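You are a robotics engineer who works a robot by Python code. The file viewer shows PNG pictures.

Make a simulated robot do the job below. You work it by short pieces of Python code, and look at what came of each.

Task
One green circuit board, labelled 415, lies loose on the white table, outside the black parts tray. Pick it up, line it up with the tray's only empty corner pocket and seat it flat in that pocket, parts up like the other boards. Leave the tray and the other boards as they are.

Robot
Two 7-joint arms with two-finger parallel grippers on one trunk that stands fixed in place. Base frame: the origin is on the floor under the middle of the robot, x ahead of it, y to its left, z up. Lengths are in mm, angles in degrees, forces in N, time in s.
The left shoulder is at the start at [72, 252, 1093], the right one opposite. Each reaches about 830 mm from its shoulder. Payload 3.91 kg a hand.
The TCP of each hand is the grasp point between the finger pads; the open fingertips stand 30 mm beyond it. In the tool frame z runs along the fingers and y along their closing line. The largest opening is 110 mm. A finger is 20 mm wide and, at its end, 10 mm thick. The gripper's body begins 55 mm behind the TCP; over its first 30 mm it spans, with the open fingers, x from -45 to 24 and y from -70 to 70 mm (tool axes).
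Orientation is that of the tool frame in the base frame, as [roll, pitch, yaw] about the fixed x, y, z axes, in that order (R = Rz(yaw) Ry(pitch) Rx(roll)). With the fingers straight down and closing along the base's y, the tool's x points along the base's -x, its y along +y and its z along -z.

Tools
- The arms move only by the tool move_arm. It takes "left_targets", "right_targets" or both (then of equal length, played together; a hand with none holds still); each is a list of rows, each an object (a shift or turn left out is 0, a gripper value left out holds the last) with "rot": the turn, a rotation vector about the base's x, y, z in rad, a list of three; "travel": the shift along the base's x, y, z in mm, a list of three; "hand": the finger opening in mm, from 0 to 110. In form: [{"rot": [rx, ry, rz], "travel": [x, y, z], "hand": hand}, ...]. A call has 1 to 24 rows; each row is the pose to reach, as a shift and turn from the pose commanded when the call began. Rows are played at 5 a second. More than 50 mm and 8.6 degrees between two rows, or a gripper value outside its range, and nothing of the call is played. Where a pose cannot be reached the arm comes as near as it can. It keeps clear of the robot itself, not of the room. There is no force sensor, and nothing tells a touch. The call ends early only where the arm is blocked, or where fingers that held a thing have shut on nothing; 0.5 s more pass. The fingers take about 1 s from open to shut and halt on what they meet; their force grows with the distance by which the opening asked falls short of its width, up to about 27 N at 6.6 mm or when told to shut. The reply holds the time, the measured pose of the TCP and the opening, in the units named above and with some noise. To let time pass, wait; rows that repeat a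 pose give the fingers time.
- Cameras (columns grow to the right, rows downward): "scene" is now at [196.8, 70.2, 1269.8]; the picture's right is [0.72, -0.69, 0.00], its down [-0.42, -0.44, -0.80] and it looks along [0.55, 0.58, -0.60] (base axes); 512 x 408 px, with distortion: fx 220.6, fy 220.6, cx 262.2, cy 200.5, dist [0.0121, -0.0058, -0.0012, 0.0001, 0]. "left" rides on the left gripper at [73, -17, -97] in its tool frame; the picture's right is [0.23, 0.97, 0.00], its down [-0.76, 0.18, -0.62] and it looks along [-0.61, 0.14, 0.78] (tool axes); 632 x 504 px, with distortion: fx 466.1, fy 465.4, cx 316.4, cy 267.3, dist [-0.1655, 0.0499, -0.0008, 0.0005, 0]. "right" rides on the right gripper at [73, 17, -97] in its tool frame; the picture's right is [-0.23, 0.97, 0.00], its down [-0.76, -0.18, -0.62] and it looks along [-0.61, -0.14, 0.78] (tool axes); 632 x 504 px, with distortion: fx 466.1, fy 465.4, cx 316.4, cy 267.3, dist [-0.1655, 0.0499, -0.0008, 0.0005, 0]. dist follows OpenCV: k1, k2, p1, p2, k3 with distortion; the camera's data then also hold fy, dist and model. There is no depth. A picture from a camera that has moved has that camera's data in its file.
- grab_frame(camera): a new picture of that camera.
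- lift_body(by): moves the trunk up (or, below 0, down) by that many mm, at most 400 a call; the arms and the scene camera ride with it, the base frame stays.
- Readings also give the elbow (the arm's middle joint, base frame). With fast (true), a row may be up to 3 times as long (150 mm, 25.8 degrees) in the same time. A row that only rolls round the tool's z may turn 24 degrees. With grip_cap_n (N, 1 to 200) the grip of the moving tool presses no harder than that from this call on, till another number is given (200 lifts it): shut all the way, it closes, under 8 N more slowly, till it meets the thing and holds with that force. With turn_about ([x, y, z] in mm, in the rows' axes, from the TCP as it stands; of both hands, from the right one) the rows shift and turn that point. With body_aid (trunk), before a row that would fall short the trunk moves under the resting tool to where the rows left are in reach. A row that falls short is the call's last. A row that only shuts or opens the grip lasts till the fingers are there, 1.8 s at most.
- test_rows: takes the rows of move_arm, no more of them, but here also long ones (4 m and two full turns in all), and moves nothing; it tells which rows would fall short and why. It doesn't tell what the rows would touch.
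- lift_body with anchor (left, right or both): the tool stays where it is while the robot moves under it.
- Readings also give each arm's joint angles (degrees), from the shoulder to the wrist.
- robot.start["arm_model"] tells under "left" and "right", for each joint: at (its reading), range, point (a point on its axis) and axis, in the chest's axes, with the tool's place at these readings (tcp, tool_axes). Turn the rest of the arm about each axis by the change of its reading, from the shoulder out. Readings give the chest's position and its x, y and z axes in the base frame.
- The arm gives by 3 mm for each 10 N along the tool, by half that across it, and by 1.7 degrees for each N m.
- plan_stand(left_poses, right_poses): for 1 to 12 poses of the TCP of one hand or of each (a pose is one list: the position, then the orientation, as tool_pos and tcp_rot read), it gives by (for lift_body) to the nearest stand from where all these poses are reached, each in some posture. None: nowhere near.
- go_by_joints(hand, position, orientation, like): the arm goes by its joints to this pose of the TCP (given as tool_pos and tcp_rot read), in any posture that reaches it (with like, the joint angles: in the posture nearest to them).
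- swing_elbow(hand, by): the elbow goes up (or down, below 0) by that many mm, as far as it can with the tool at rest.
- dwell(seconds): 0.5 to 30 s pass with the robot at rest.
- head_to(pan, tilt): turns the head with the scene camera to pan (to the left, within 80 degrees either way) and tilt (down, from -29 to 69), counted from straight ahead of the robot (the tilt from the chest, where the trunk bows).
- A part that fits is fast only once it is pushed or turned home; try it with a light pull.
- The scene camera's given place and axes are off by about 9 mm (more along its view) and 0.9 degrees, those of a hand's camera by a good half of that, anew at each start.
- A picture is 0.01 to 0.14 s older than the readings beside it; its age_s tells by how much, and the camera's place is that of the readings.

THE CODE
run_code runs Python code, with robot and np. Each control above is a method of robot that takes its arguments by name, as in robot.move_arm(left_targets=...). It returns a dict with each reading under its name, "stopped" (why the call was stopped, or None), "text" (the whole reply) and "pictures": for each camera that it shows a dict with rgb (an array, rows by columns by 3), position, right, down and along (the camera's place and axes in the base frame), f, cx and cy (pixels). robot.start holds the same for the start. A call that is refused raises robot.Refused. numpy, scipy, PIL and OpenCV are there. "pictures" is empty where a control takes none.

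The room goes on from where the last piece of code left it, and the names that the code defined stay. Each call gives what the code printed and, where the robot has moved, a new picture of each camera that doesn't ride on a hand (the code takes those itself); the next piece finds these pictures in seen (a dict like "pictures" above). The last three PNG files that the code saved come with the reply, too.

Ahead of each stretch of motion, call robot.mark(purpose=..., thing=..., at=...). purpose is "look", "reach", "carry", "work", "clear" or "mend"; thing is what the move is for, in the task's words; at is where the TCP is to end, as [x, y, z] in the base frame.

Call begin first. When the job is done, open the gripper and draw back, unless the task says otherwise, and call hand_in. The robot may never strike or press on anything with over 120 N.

Request:
begin()

```text
The code runs in /workdir/runs/start0.
t: 0.0
left_tool_pos: [287.9, 438.7, 1156.6]
left_tcp_rot: [179.9, 0.1, 180.0]
left_finger_gap: 109.9
left_joint angles: [60.9, 124.5, -2.9, 118.2, 131.6, -100.7, 21.7]
left_elbow: [1.3, 527.9, 1268.5]
right_tool_pos: [455.3, 81.2, 1104.5]
right_tcp_rot: [180.0, 0.0, -180.0]
right_finger_gap: 110.2
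right_joint angles: [137.7, -3.4, -76.0, 74.4, -76.2, 106.7, -98.1]
right_elbow: [387.2, -201.8, 1197.7]
trunk travel left (down, up): [-357.0, 157.0]
chest position: [55.0, 0.4, 1102.7]
chest axes: [[0.8637, -0.0002, -0.504], [0.0002, 1.0, 0.0], [0.504, -0.0001, 0.8637]]
head pan, tilt: [46.3, 37.0]
at 0 s; pictures: scene
```

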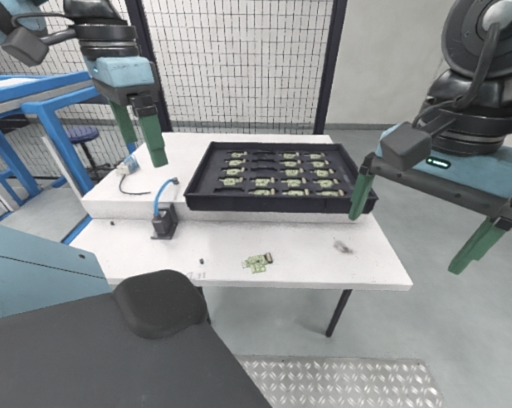

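```python
from PIL import Image
import cv2
print(robot.start.keys())
print(robot.start['arm_model'])
P={}
for c in ['scene','left','right']:
    r=robot.grab_frame(camera=c)
    p=r['pictures'][c]; P[c]=p
    print(c,{k:v for k,v in p.items() if k!='rgb'})
    im=Image.fromarray(p['rgb']); s=3 if c=='scene' else 2
    im.resize((im.width*s,im.height*s),Image.LANCZOS).save(c+'.png')
print(r['text'])
```

```text
dict_keys(['stopped', 'text', 't', 'left_tool_pos', 'left_tcp_rot', 'left_finger_gap', 'left_joint angles', 'left_elbow', 'right_tool_pos', 'right_tcp_rot', 'right_finger_gap', 'right_joint angles', 'right_elbow', 'trunk travel left (down, up)', 'chest position', 'chest axes', 'head pan, tilt', 'pictures', 'arm_model'])
{'left': {'at': [60.91, 124.52, -2.94, 118.22, 131.62, -100.71, 21.74], 'range': [[-66.0, 170.0], [-23.0, 147.0], [-147.0, 147.0], [2.0, 144.0], [-164.0, 164.0], [-115.0, 115.0], [-172.0, 172.0]], 'point': [[20.0, 182.0, 0.0], [20.0, 252.0, 0.0], [-29.4, 334.3, 27.5], [-129.1, 527.1, 117.2], [-66.5, 513.5, 197.6], [78.5, 437.5, 327.3], [106.3, 437.5, 279.8]], 'axis': [[0.0, -1.0, 0.0], [0.4861, 0.0, 0.8739], [0.4952, -0.824, -0.2755], [0.6941, 0.5659, -0.4449], [-0.6945, 0.3639, -0.6207], [-0.3195, -0.9289, -0.1872], [-0.5043, -0.0006, 0.8635]], 'slides': [False, False, False, False, False, False, False], 'tcp': [174.4, 437.6, 163.2], 'tool_axes': [[-0.8635, -0.0001, -0.5043], [-0.0004, 1.0, 0.0004], [0.5043, 0.0006, -0.8635]]}, 'right': {'at': [137.68, -3.37, -75.97, 74.37, -76.15, 106.66, -98.07], 'range': [[-66.0, 170.0], [-23.0, 147.0], [-147.0, 147.0], [2.0, 144.0], [-164.0, 164.0], [-115.0, 115.0], [-172.0, 172.0]], 'point': [[20.0, -182.0, 0.0], [20.0, -252.0, 0.0], [87.1, -246.1, 73.7], [237.2, -203.4, 249.3], [255.5, -116.3, 300.6], [249.6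, 81.8, 366.5], [277.3, 81.8, 319.0]], 'axis': [[0.0, -1.0, 0.0], [0.7394, 0.0, -0.6733], [0.6721, 0.0587, 0.7381], [-0.7077, -0.242, 0.6637], [-0.0285, 0.9485, 0.3155], [-0.8548, 0.1405, -0.4996], [0.5046, 0.0, -0.8633]], 'slides': [False, False, False, False, False, False, False], 'tcp': [345.5, 81.8, 202.5], 'tool_axes': [[-0.8633, 0.0002, -0.5046], [0.0001, 1.0, 0.0001], [0.5046, 0.0, -0.8633]]}}
scene {'position': array([ 196.8,   70.2, 1269.8]), 'right': array([ 0.7234, -0.6905,  0.    ]), 'down': array([-0.4158, -0.4357, -0.7983]), 'along': array([ 0.5512,  0.5775, -0.6023]), 'f': 220.6, 'cx': 262.2, 'cy': 200.5, 'fy': 220.6, 'dist': array([ 0.0121, -0.0058, -0.0012,  0.0001,  0.    ]), 'model': 'radial', 'age_s': 0.094}
left {'position': array([ 216.6,  420.8, 1253.7]), 'right': array([-2.253e-01,  9.743e-01,  8.000e-04]), 'down': array([0.7619, 0.1756, 0.6234]), 'along': array([ 0.6073,  0.141 , -0.7818]), 'f': 466.1, 'cx': 316.4, 'cy': 267.3, 'fy': 465.4, 'dist': array([-0.1655,  0.0499, -0.0008,  0.0005,  0.    ]), 'model': 'radial', 'age_s': 0.098}
right {'position': array([ 382. ,   98.9, 1200.5]), 'right': array([0.2275, 0.9738, 0.0014]), 'down': array([ 0.7606, -0.1786,  0.6242]), 'along': array([ 0.6082, -0.1409, -0.7813]), 'f': 466.1, 'cx': 316.4, 'cy': 267.3, 'fy': 465.4, 'dist': array([-0.1655,  0.0499, -0.0008,  0.0005,  0.    ]), 'model': 'radial', 'age_s': 0.114}
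taken
at 0 s; pictures: scene.png, left.png, right.png
```

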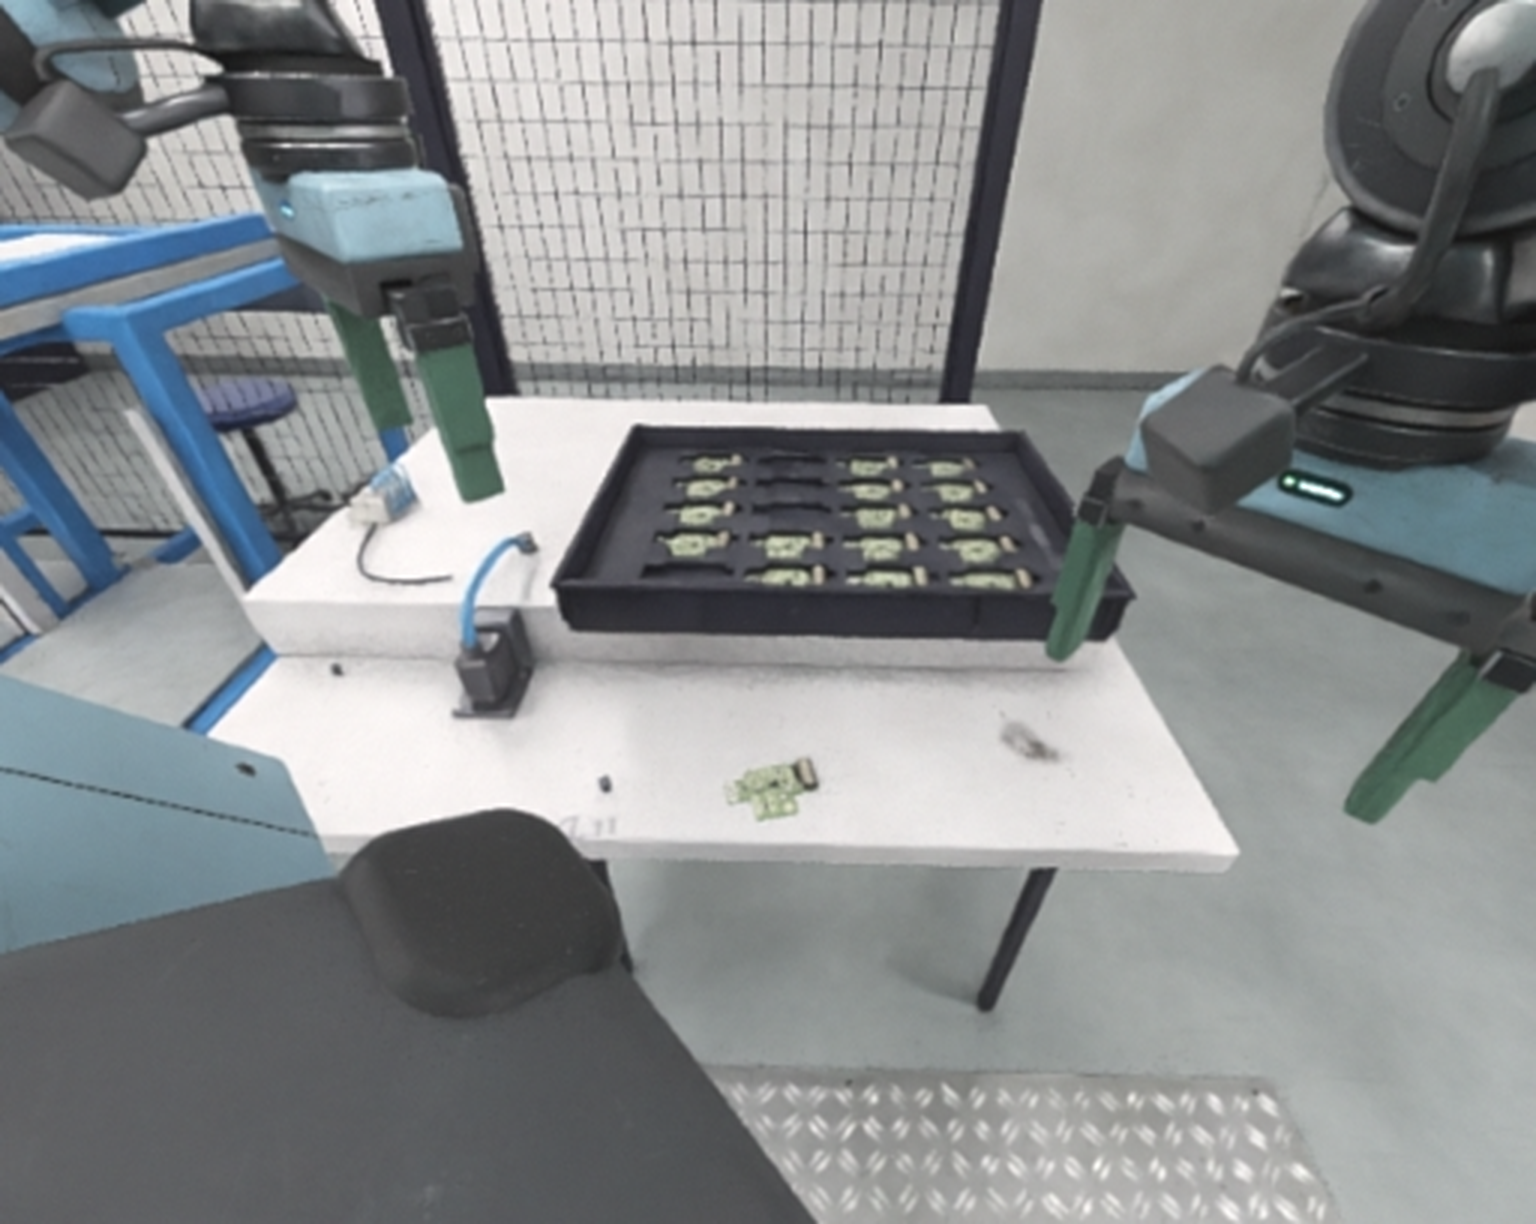

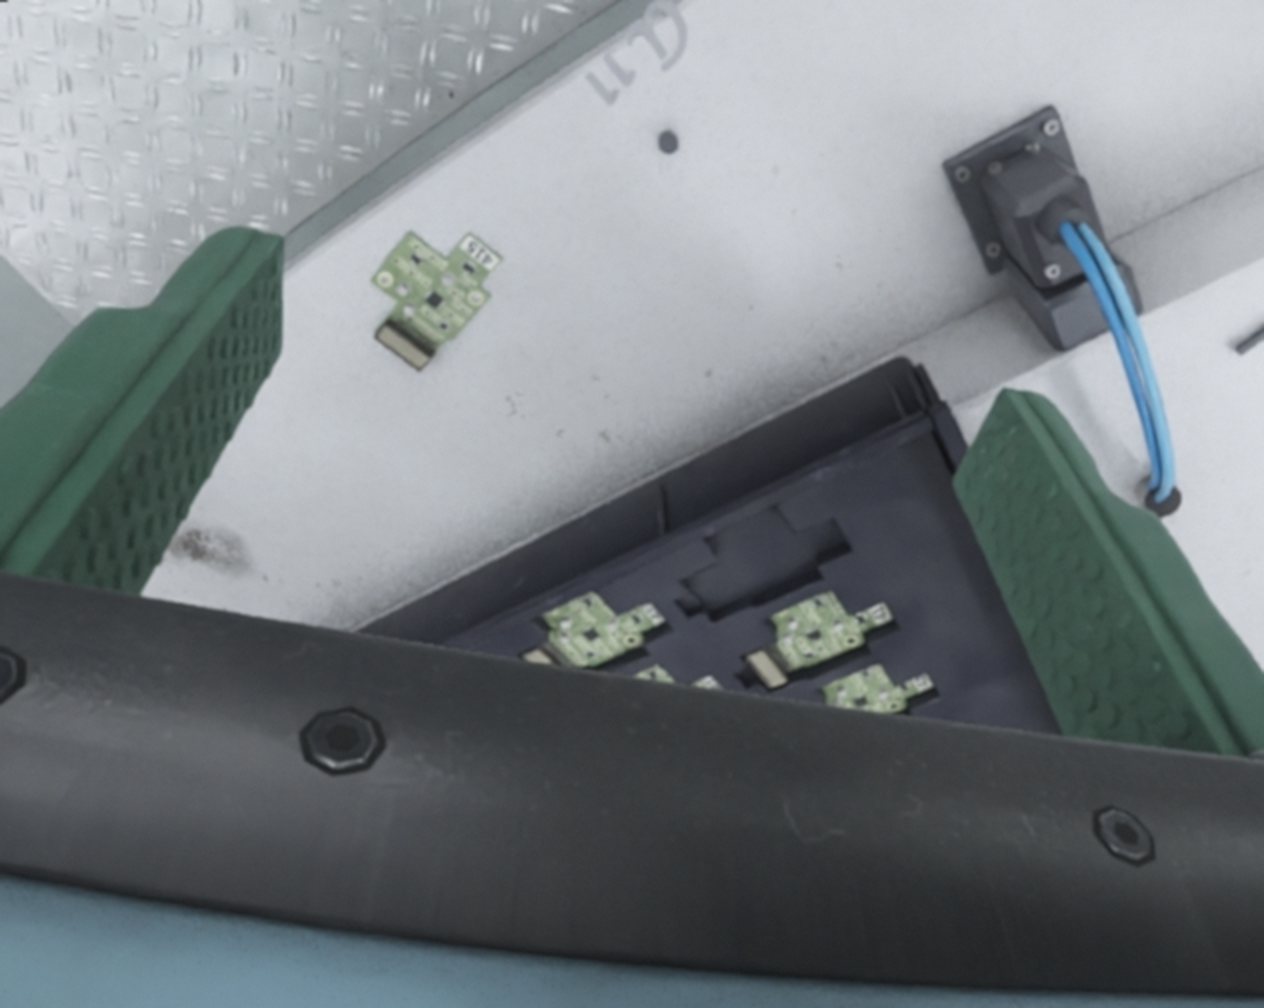

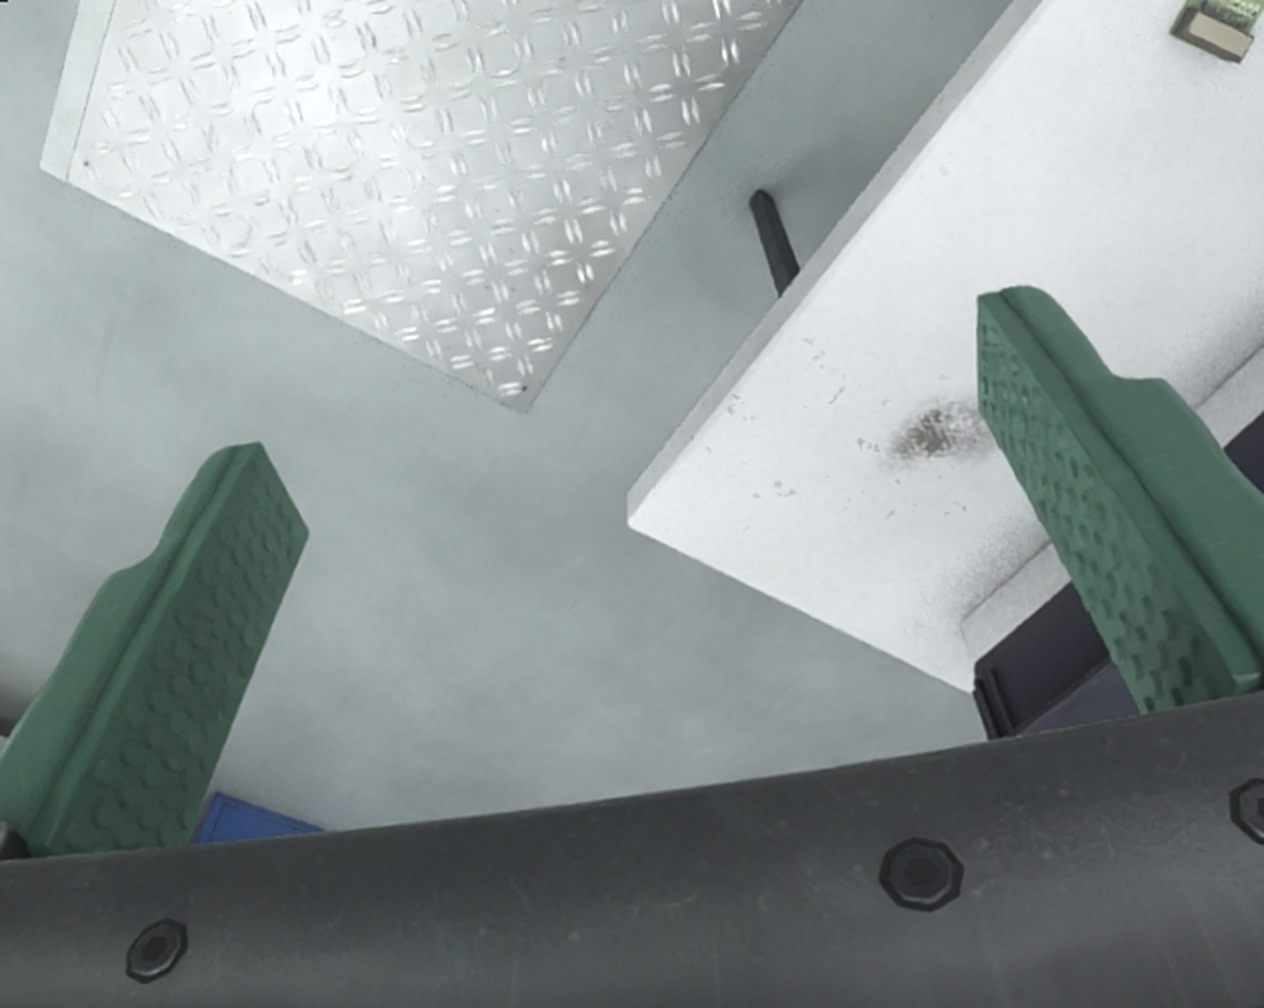

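```python
def K(p): return np.array([[p['f'],0,p['cx']],[0,p.get('fy',p['f']),p['cy']],[0,0,1]])
def Rm(p): return np.array([p['right'],p['down'],p['along']]).T
def ray(p,uv):
    n=cv2.undistortPointsIter(np.array(uv,float).reshape(-1,1,2),K(p),np.array(p['dist']),None,None,(3,50,1e-9)).reshape(2)
    d=Rm(p)@np.array([n[0],n[1],1]); return d/np.linalg.norm(d)
def onz(p,uv,z):
    d=ray(p,uv); o=np.array(p['position']); return o+d*(z-o[2])/d[2]
def proj(p,X):
    X=np.array(X,float).reshape(-1,3)
    c=(X-np.array(p['position']))@Rm(p)
    uv,_=cv2.projectPoints(c,np.zeros(3),np.zeros(3),K(p),np.array(p['dist']))
    return uv.reshape(-1,2)
def tri(obs):
    A=np.zeros((3,3));b=np.zeros(3)
    for p,uv in obs:
        d=ray(p,uv);M=np.eye(3)-np.outer(d,d);A+=M;b+=M@np.array(p['position'])
    X=np.linalg.solve(A,b)
    return X,[np.round(proj(p,X)[0]-uv,1) for p,uv in obs]
def crop(p,x0,y0,x1,y1,s,name,gamma=1.0,grid=True):
    rgb=p['rgb'] if isinstance(p,dict) else p
    a=rgb[y0:y1,x0:x1].astype(np.float32)
    a=cv2.resize(a,None,fx=s,fy=s,interpolation=cv2.INTER_CUBIC)
    a=(255*(np.clip(a,0,255)/255)**gamma).astype(np.uint8).copy()
    if grid:
        st=10 if s>=6 else 20
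        for x in range((x0//st+1)*st,x1,st):
            X=int((x-x0+.5)*s); cv2.line(a,(X,0),(X,8),(255,0,0),1); cv2.putText(a,str(x),(X-12,20),0,0.38,(255,0,0),1)
            for y in range((y0//st+1)*st,y1,st):
                cv2.circle(a,(X,int((y-y0+.5)*s)),1,(255,0,0),-1)
        for y in range((y0//st+1)*st,y1,st):
            Y=int((y-y0+.5)*s); cv2.line(a,(0,Y),(8,Y),(255,0,0),1); cv2.putText(a,str(y),(10,Y+4),0,0.38,(255,0,0),1)
    Image.fromarray(a).save(name)
def avg(c,n=6):
    ps=[robot.grab_frame(camera=c)['pictures'][c] for i in range(n)]
    q=dict(ps[-1]); q['rgb']=np.mean([p['rgb'].astype(np.float32) for p in ps],0)
    for k in ['position','right','down','along']: q[k]=np.mean([p[k] for p in ps],0)
    return q
S0=avg('scene');L0=avg('left');R0=avg('right')
crop(S0,230,240,290,285,16,'a.png')
crop(L0,175,105,265,195,11,'b.png')
crop(L0,250,230,480,360,6,'c.png',0.6)
print(robot.grab_frame(camera='scene')['text'])
```

```text
taken
at 0 s; pictures: a.png, b.png, c.png
```

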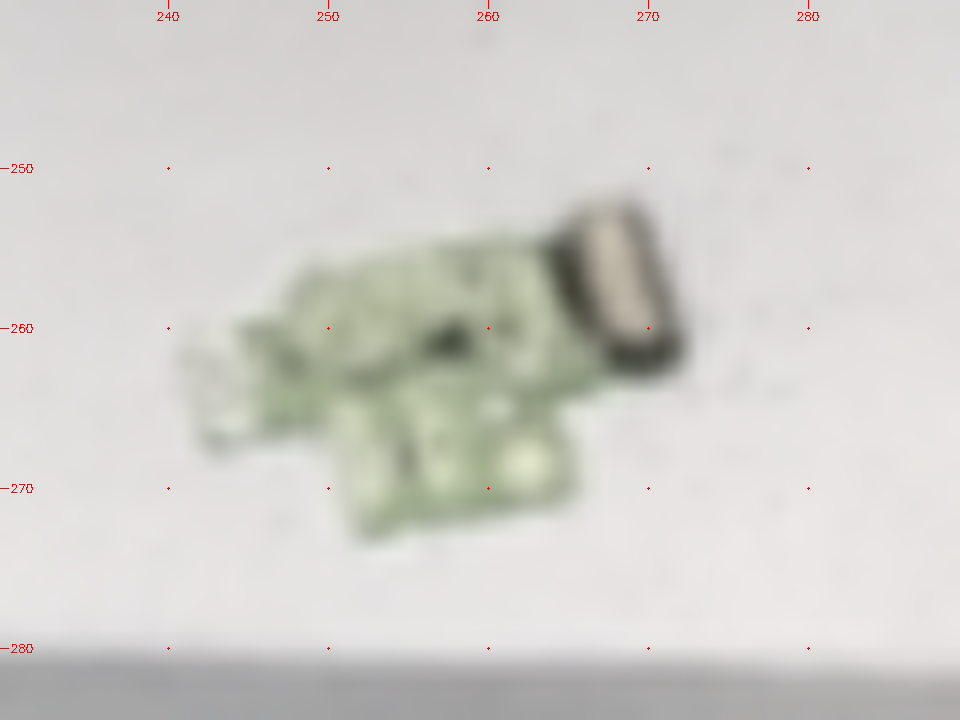

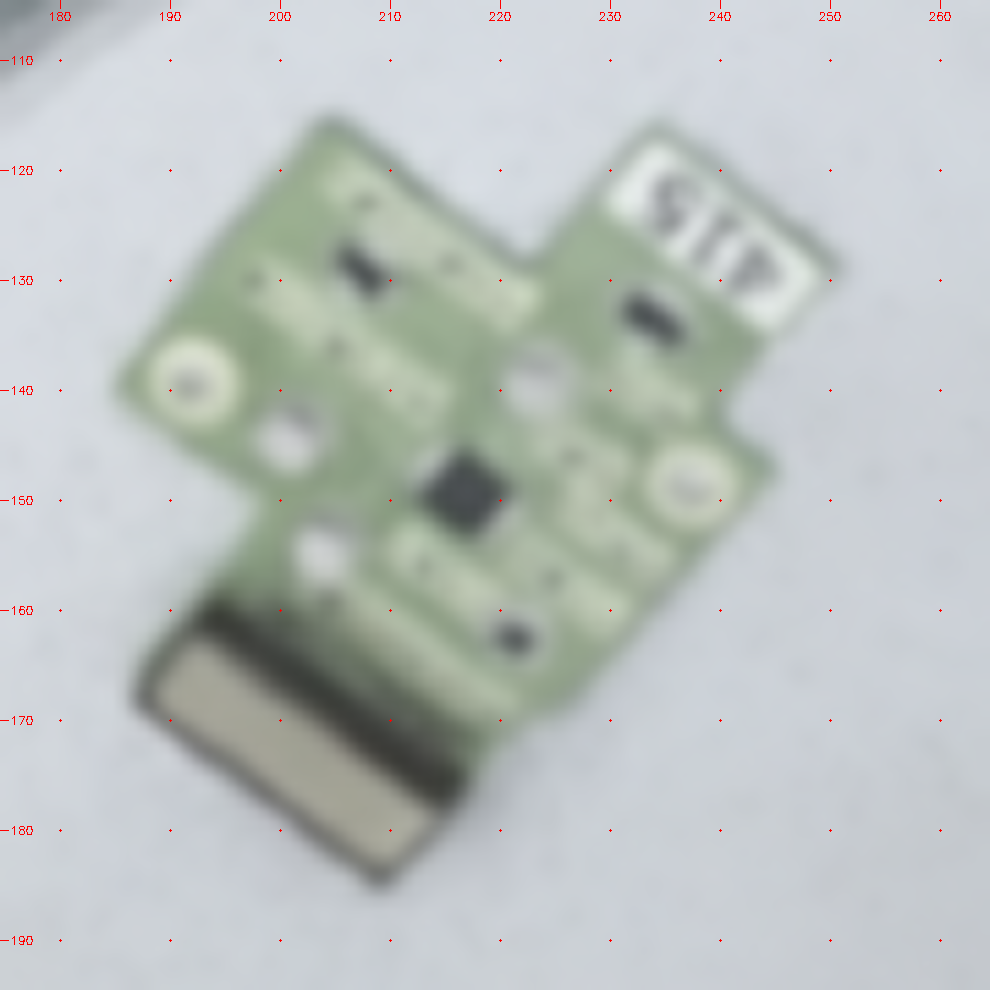

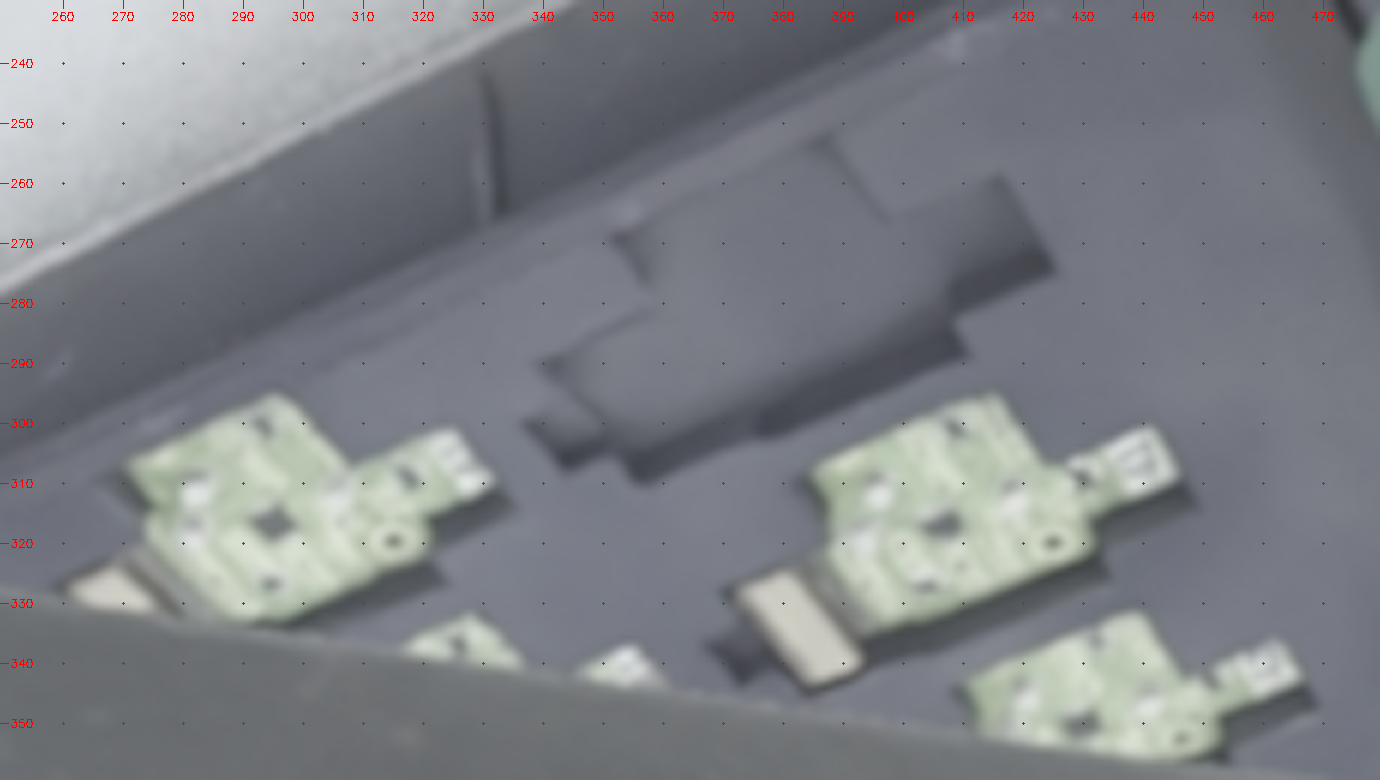

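```python
print('chip',tri([(S0,(257.5,260.8)),(L0,(216.8,149.7))]))
print('corner',tri([(S0,(252.3,273.4)),(L0,(204.5,115))]))
print('conn',tri([(S0,(268.2,256.6)),(L0,(201,173.2)),(R0,(609,17.5))]))
print('conn LR',tri([(L0,(201,173.2)),(R0,(609,17.5))]))
print('peg',tri([(S0,(201.3,261)),(L0,(333.6,70.6))]))
crop(S0,180,130,390,225,7,'a.png',0.6)
crop(R0,570,0,632,50,16,'b.png')
```

```text
chip (array([455.44051586, 360.59789672, 765.95138733]), [array([-0.1,  0.1]), array([-0.1,  0.5])])
corner (array([419.1674928 , 342.16602774, 762.41594729]), [array([-0.3,  0.3]), array([-0.2,  0.9])])
conn (array([494.35380432, 347.44842473, 761.16581675]), [array([2.3, 0.4]), array([2. , 2.8]), array([ 3.1, -8.2])])
conn LR (array([498.29655416, 345.24862567, 756.7214659 ]), [array([0.6, 3.6]), array([-2.1, -4.1])])
peg (array([341.44521871, 467.77510588, 766.17069048]), [array([-0.3,  0.3]), array([-0.3,  1.1])])
at 0 s; pictures: a.png, b.png
```

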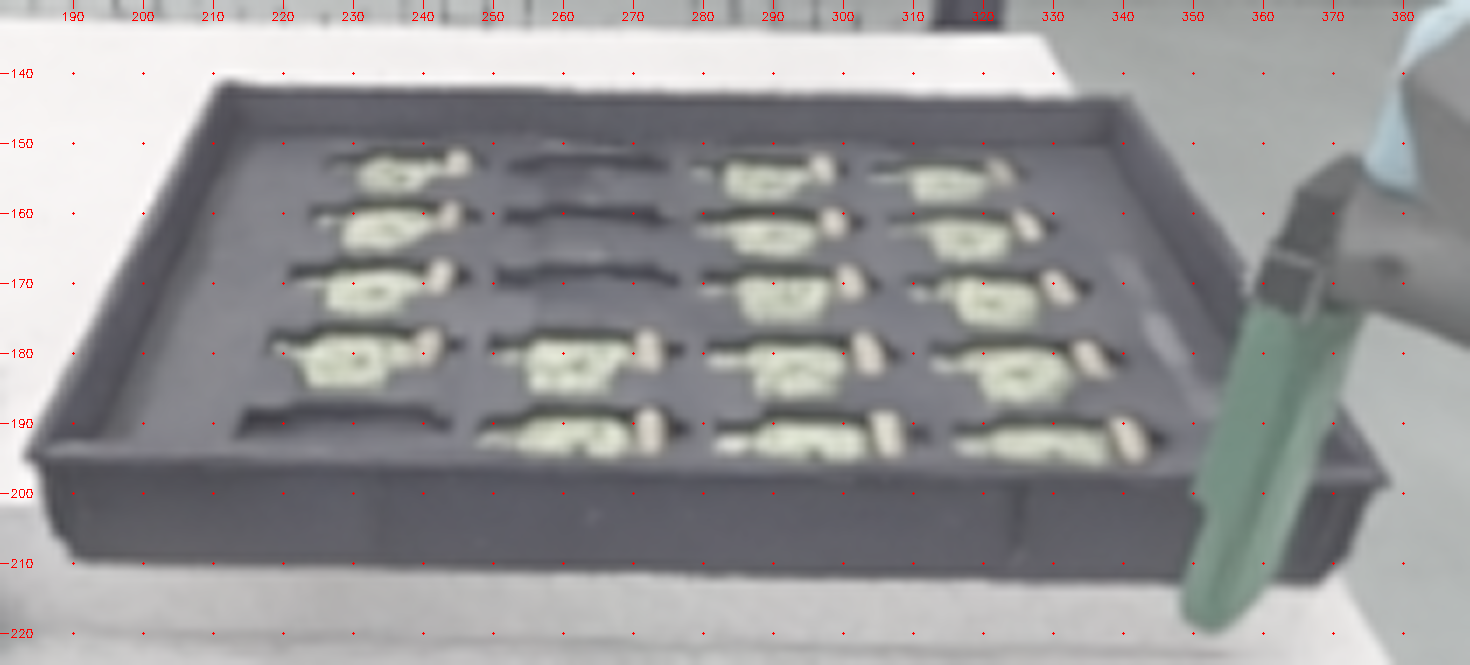

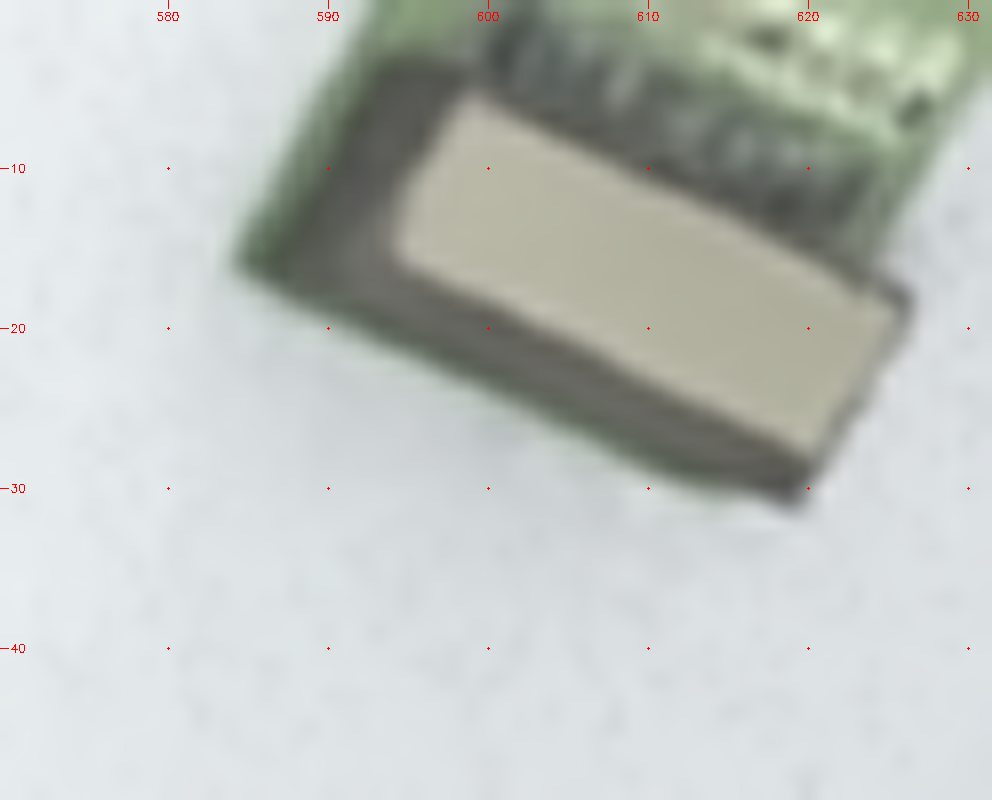

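```python
print('conn B(1,0)',tri([(S0,(240.7,178.8)),(L0,(383,333.8))]))
print('chip B(1,0)',tri([(S0,(229.8,181.2)),(L0,(406.3,317))]))
print('chip B(0,1)',tri([(S0,(262.3,193.5)),(L0,(294.8,316.7))]))
print('rim corner',tri([(S0,(183.5,194.5)),(L0,(453,178))]))
def ortho(p,c,z,half,s,name=None,ang=0,gamma=1.0,st=10):
    # picture right = u axis (angle ang from base x), up = v axis
    hx,hy=(half,half) if np.isscalar(half) else half
    u=np.array([np.cos(np.radians(ang)),np.sin(np.radians(ang))]);v=np.array([-u[1],u[0]])
    W=int(2*hx*s);H=int(2*hy*s)
    a,b=np.meshgrid(np.arange(W)/s-hx,hy-np.arange(H)/s)
    X=np.stack([c[0]+a*u[0]+b*v[0],c[1]+a*u[1]+b*v[1],np.full(a.shape,float(z))],-1)
    cc=(X-np.array(p['position']))@Rm(p)
    x=cc[...,0]/cc[...,2];y=cc[...,1]/cc[...,2];r2=x*x+y*y
    k1,k2,p1,p2,k3=p['dist'];f=1+k1*r2+k2*r2*r2
    xd=x*f+2*p1*x*y+p2*(r2+2*x*x);yd=y*f+p1*(r2+2*y*y)+2*p2*x*y
    o=cv2.remap(p['rgb'].astype(np.float32),(xd*p['f']+p['cx']).astype(np.float32),(yd*p['fy']+p['cy']).astype(np.float32),cv2.INTER_CUBIC)
    o=np.clip(o,0,255)
    if name:
        im=(255*(o/255)**gamma).astype(np.uint8).copy()
        for i in np.arange(-(hx//st)*st,hx,st):
            cv2.putText(im,str(int(i)),(int((i+hx)*s)-8,12),0,0.38,(255,0,0),1)
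            for j in np.arange(-(hy//st)*st,hy,st):
                cv2.circle(im,(int((i+hx)*s),int((hy-j)*s)),1,(255,0,0),-1)
        for j in np.arange(-(hy//st)*st,hy,st): cv2.putText(im,str(int(j)),(2,int((hy-j)*s)+4),0,0.38,(255,0,0),1)
        Image.fromarray(im).save(name)
    return o
ortho(L0,(455,360),763,60,8,'a.png')
Xp=onz(L0,(385,282),825);print(Xp)
ortho(L0,Xp,825,130,4,'b.png',gamma=.6,st=20)
```

```text
conn B(1,0) (array([590.00449255, 588.10234665, 875.57605734]), [array([ 0.1, -0.1]), array([ 0. , -0.4])])
chip B(1,0) (array([558.21046999, 606.41514533, 872.78335005]), [array([ 0.3, -0.5]), array([ 0.2, -1.6])])
chip B(0,1) (array([591.40625297, 482.30351914, 868.29700006]), [array([ 0.2, -0.3]), array([ 0.1, -0.9])])
rim corner (array([369.99194714, 567.91641168, 921.08735706]), [array([-2.7,  2.1]), array([-3.7, 10.2])])
[553.18097935 584.24397509 825.        ]
at 0 s; pictures: a.png, b.png
```

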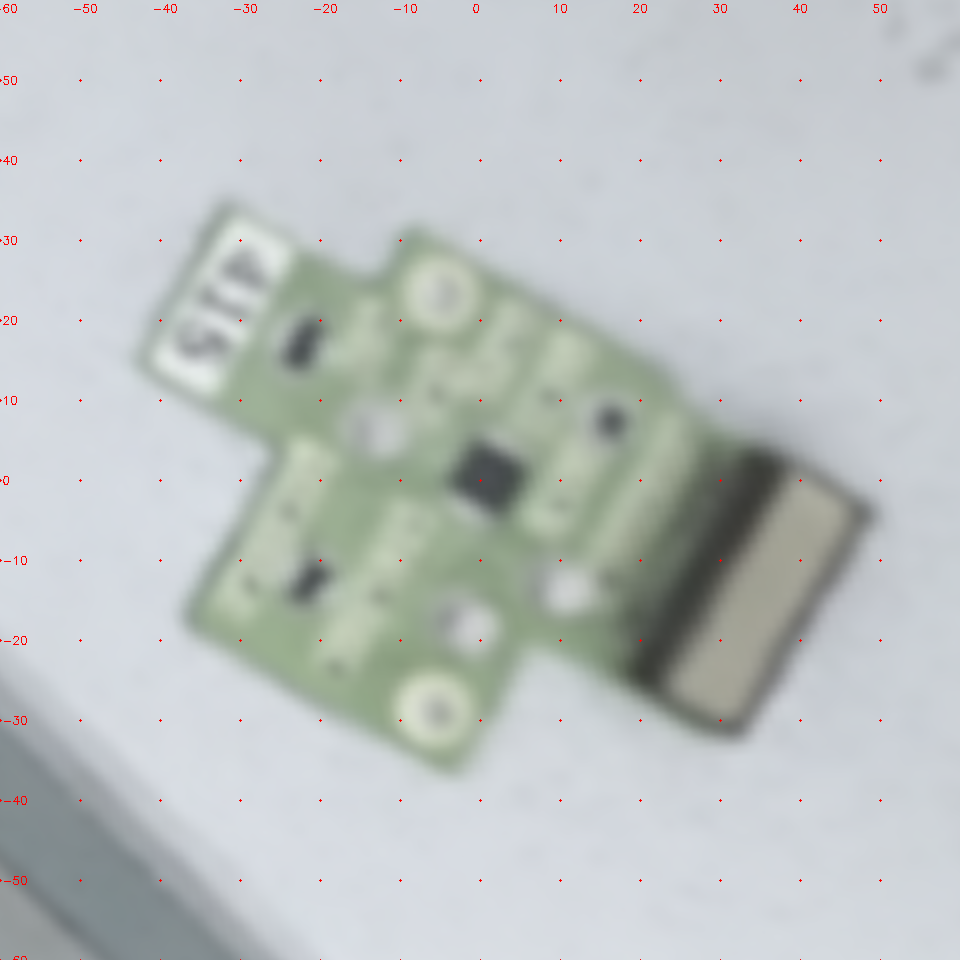

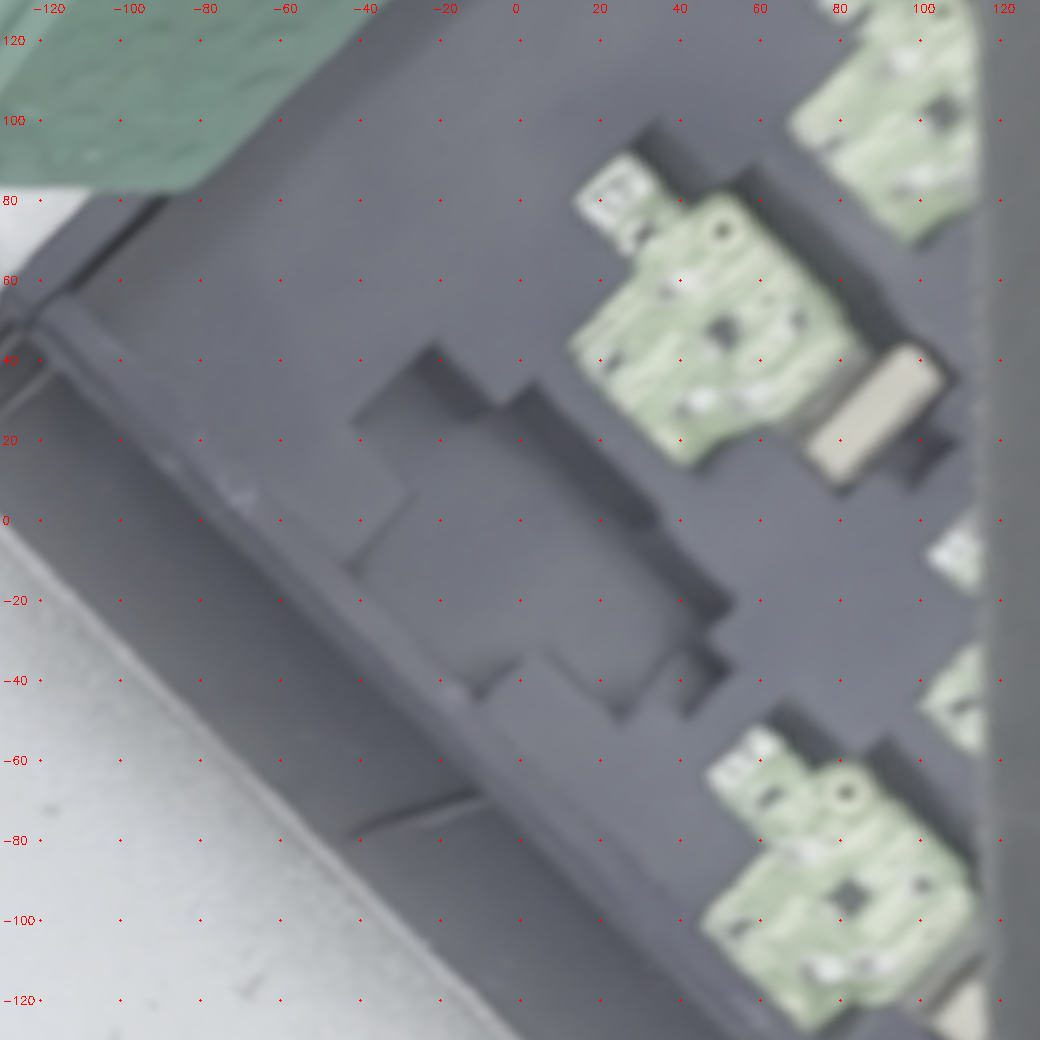

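```python
from scipy.spatial.transform import Rotation as Rot
def Rtool(rpy): return Rot.from_euler('xyz',rpy,degrees=True).as_matrix()
st=robot.start
L0['tp']=np.array(st['left_tool_pos']);L0['tR']=Rtool(st['left_tcp_rot']);L0['gap']=st['left_finger_gap']
for y in (-55,55):
    for x in (10,-10):
        print(x,y,proj(L0,L0['tp']+L0['tR']@np.array([x,y,30])))
print(L0['tR'].T@(L0['position']-L0['tp']), L0['tR'].T@Rm(L0))
r=robot.grab_frame(camera='left');print(r.keys(), r['pictures']['left']['position'])
crop(L0,90,100,170,200,9,'a.png',0.7)
crop(L0,455,180,555,280,9,'b.png',0.7)
Xp=onz(L0,(385,282),876);print(Xp)
ortho(L0,Xp,876,(110,100),5,'c.png',ang=-45,gamma=.6,st=10)
print(robot.test_rows(left_targets=[{'travel':[110,-55,-110],'rot':[0,0,np.radians(35)],'hand':70},{'travel':[200,-91,-290],'rot':[0,0,np.radians(61)],'hand':40},{'travel':[200,-91,-360],'rot':[0,0,np.radians(61)]},{'travel':[210,-60,-160],'rot':[0,0,np.radians(55)]},{'travel':[260,100,-170],'rot':[0,0,np.radians(45)]},{'travel':[260,100,-250],'rot':[0,0,np.radians(45)]}])['text'])
```

```text
10 -55 [[145.48675719 133.88716481]]
-10 -55 [[144.25780142 192.17390193]]
10 55 [[493.1268572  206.64106298]]
-10 55 [[468.11832658 254.68442282]]
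[ 71.13042002 -17.73028442 -97.25538732] [[ 2.25298261e-01 -7.62986877e-01 -6.05934577e-01]
 [ 9.74300599e-01  1.76685448e-01  1.39633440e-01]
 [ 5.07253982e-04 -6.21761858e-01  7.83103646e-01]]
dict_keys(['stopped', 'text', 'taken', 'pictures']) [ 216.6  420.8 1253.7]
[513.13985514 564.79997526 876.        ]
every row is in reach
at 0 s; pictures: scene, a.png, b.png, c.png
```

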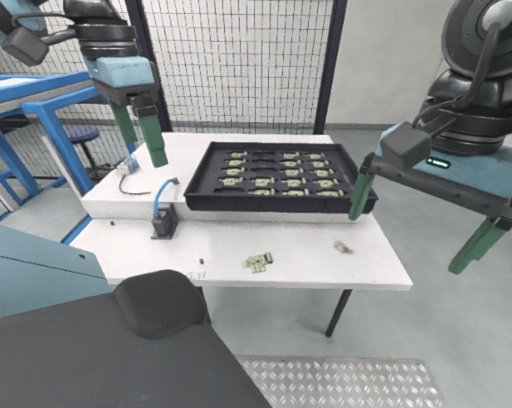

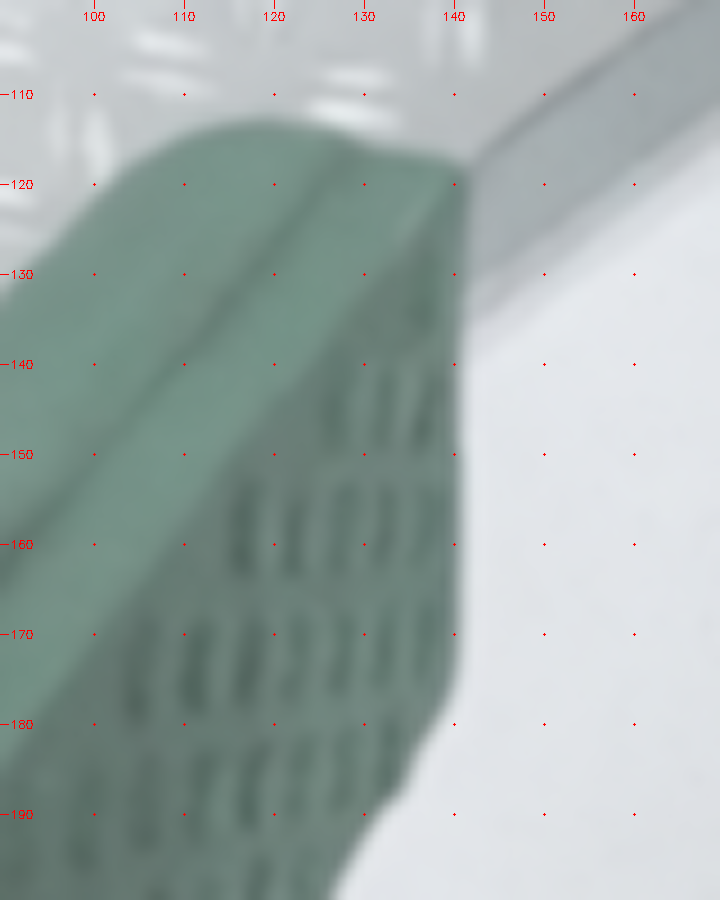

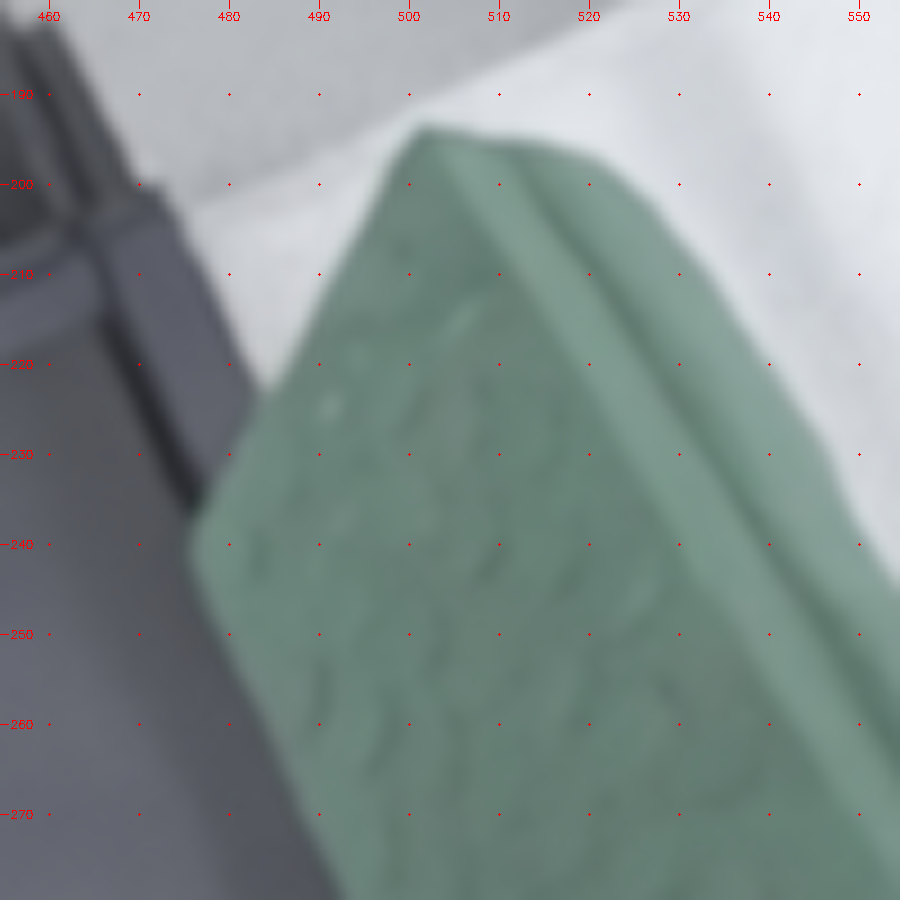

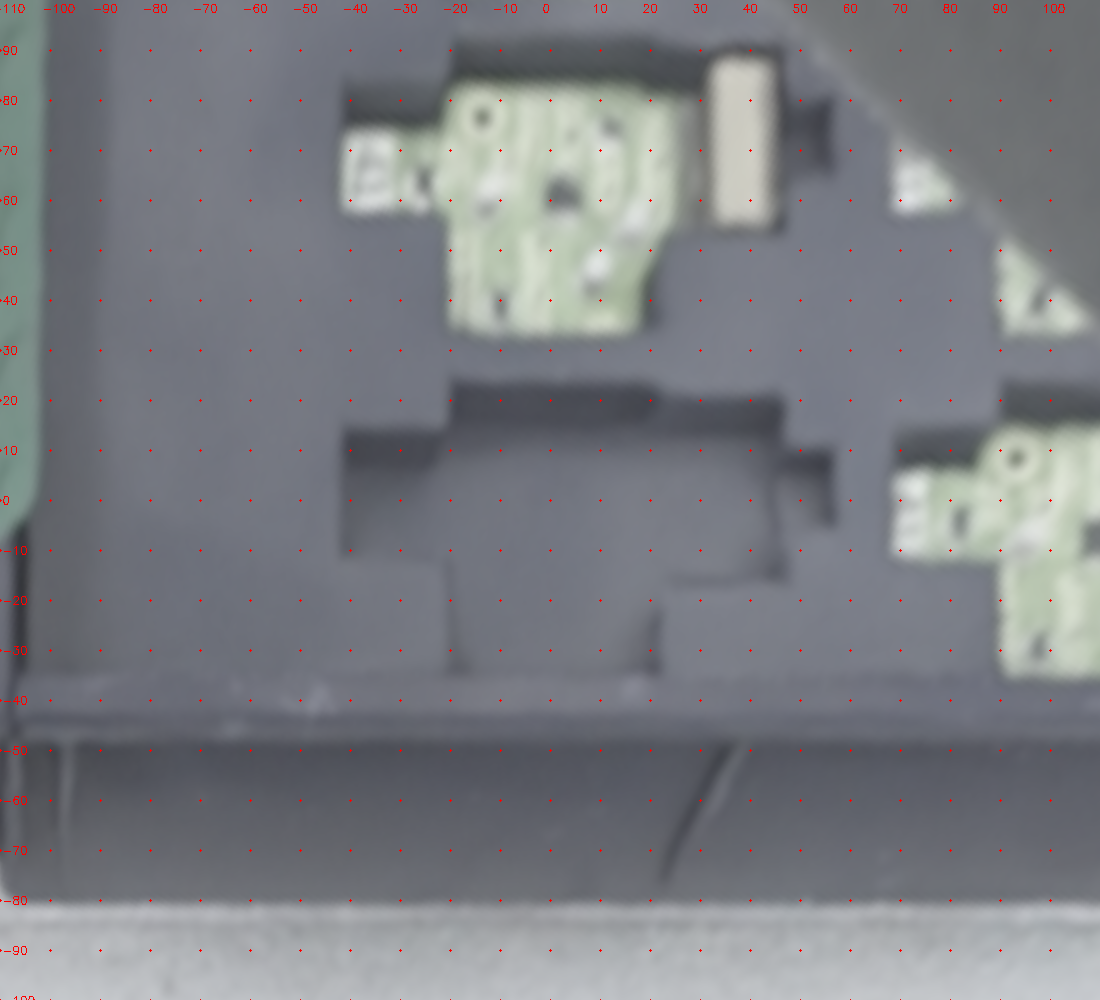

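```python
R_down=Rtool([180,0,180])
def Rz(a): return Rot.from_euler('z',a,degrees=True).as_matrix()
Rtc=L0['tR'].T@Rm(L0); ttc=np.array([73,-17,-97.])
def fake(pos,yaw):
    Rt=Rz(yaw)@R_down; Rc=Rt@Rtc
    q={k:L0[k] for k in ['f','fy','cx','cy','dist']}
    q.update(position=np.array(pos)+Rt@ttc,right=Rc[:,0],down=Rc[:,1],along=Rc[:,2]);return q
pts=[(455,360,763),(412,375,763),(490,330,770),(452,323,763),(513,565,876),(542,539,876),(590,588,876)]
for pos,yaw in [((410,400,1060),35),((420,390,1050),45),((430,380,1000),45),((460,360,920),55),((485,347,860),61)]:
    print(pos,yaw,np.round(proj(fake(pos,yaw),pts)).tolist())
for z in (900,910,920):
    a=onz(S0,(260,197.3),z);b=onz(L0,(332,266),z);print(z,a,a[0]+a[1],b,b[0]+b[1])
a=robot.grab_frame(camera='left')['pictures']['left']['rgb'].astype(float);b=robot.grab_frame(camera='left')['pictures']['left']['rgb'].astype(float);print((a-b).std())
```

```text
(410, 400, 1060) 35 [[241.0, 35.0], [293.0, 11.0], [183.0, 40.0], [210.0, -3.0], [357.0, 308.0], [310.0, 308.0], [308.0, 362.0]]
(420, 390, 1050) 45 [[258.0, 27.0], [315.0, 13.0], [197.0, 21.0], [232.0, -18.0], [334.0, 322.0], [286.0, 316.0], [273.0, 369.0]]
(430, 380, 1000) 45 [[270.0, 45.0], [336.0, 30.0], [201.0, 39.0], [242.0, -5.0], [354.0, 372.0], [302.0, 367.0], [286.0, 418.0]]
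(460, 360, 920) 55 [[326.0, 80.0], [410.0, 78.0], [241.0, 57.0], [304.0, 11.0], [360.0, 479.0], [302.0, 469.0], [268.0, 510.0]]
(485, 347, 860) 61 [[391.0, 134.0], [490.0, 142.0], [293.0, 96.0], [380.0, 49.0], [375.0, 580.0], [313.0, 572.0], [263.0, 599.0]]
900 [541.11895206 439.99070222 900.        ] 981.1096542735396 [486.38695491 498.95248073 900.        ] 985.339435644174
910 [531.80800149 429.99095365 910.        ] 961.7989551314752 [478.75939045 496.74291102 910.        ] 975.5023014727244
920 [522.49705092 419.99120507 920.        ] 942.4882559894108 [471.13182599 494.53334131 920.        ] 965.6651673012748
2.707505745999372
at 0 s; pictures: none, as the robot has not moved
```

```python
cmd={'p':np.array([288.5,438.3,1156.6]),'yaw':0.0,'hand':110.0}
LOG=[]
def path(wps,step=35,dstep=7,minrows=2,**kw):
    # wps: list of (pos,yaw,hand)
    rows=[];p0=cmd['p'].copy();y0=cmd['yaw'];p,y,h=p0,y0,cmd['hand']
    for (P_,Y_,H_) in wps:
        P_=np.array(P_,float);H_=h if H_ is None else H_
        n=max(minrows,int(np.ceil(np.linalg.norm(P_-p)/step)),int(np.ceil(abs(Y_-y)/dstep)))
        for i in range(1,n+1):
            s=i/n
            row={'travel':[float(v) for v in p+(P_-p)*s-p0],'rot':[0,0,float(np.radians(y+(Y_-y)*s-y0))]}
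            if H_!=h: row['hand']=float(h+(H_-h)*s) if abs(H_-h)/n>3.5 else float(H_)
            rows.append(row)
        p,y,h=P_,Y_,H_
    r=robot.move_arm(left_targets=rows,**kw)
    cmd.update(p=p,yaw=y,hand=h)
    print(len(rows),'rows; stopped',r['stopped'],'t',r['t'],'cmd',np.round(p,1),y,'read',r['left_tool_pos'],r['left_tcp_rot'],r['left_finger_gap'],r['left_joint angles'],'elbow',r['left_elbow'],'chest',r['chest position'])
    LOG.append(r);return r
def shot(r,n=8):
    q=avg('left',n);q['tp']=np.array(r['left_tool_pos']);q['tR']=Rtool(r['left_tcp_rot']);q['gap']=r['left_finger_gap'];q['cp']=cmd['p'].copy();q['cyaw']=cmd['yaw']
    print('cam in tool',np.round(q['tR'].T@(q['position']-q['tp']),2),np.round(Rot.from_matrix(Rtc.T@q['tR'].T@Rm(q)).as_rotvec(degrees=True),2))
    return q
def full(q,name,gamma=.8): crop(q,0,0,q['rgb'].shape[1],q['rgb'].shape[0],2,name,gamma,grid=False)
L0['cp']=cmd['p'].copy();L0['cyaw']=0
robot.mark(purpose='reach',thing='green circuit board 415',at=[488,347,800])
r=path([((395,400,1055),30,80)])
L1=shot(r);full(L1,'a.png')
ortho(L1,(455,360),763,60,8,'b.png')
ortho(L1,Xp,876,(110,100),5,'c.png',ang=-45,gamma=.6,st=10);
```

```text
5 rows; stopped None t 1.5 cmd [ 395.  400. 1055.] 30 read [392.9, 400.9, 1054.4] [179.9, -0.1, -150.5] 79.8 [28.3, 130.6, 4.8, 117.5, 127.9, -74.2, 54.2] elbow [111.6, 498.6, 1310.3] chest [54.9, 0.4, 1102.7]
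cam in tool [ 72.55 -18.51 -97.01] [-0.06  0.2  -0.19]
at 2 s; pictures: scene, a.png, b.png, c.png
```

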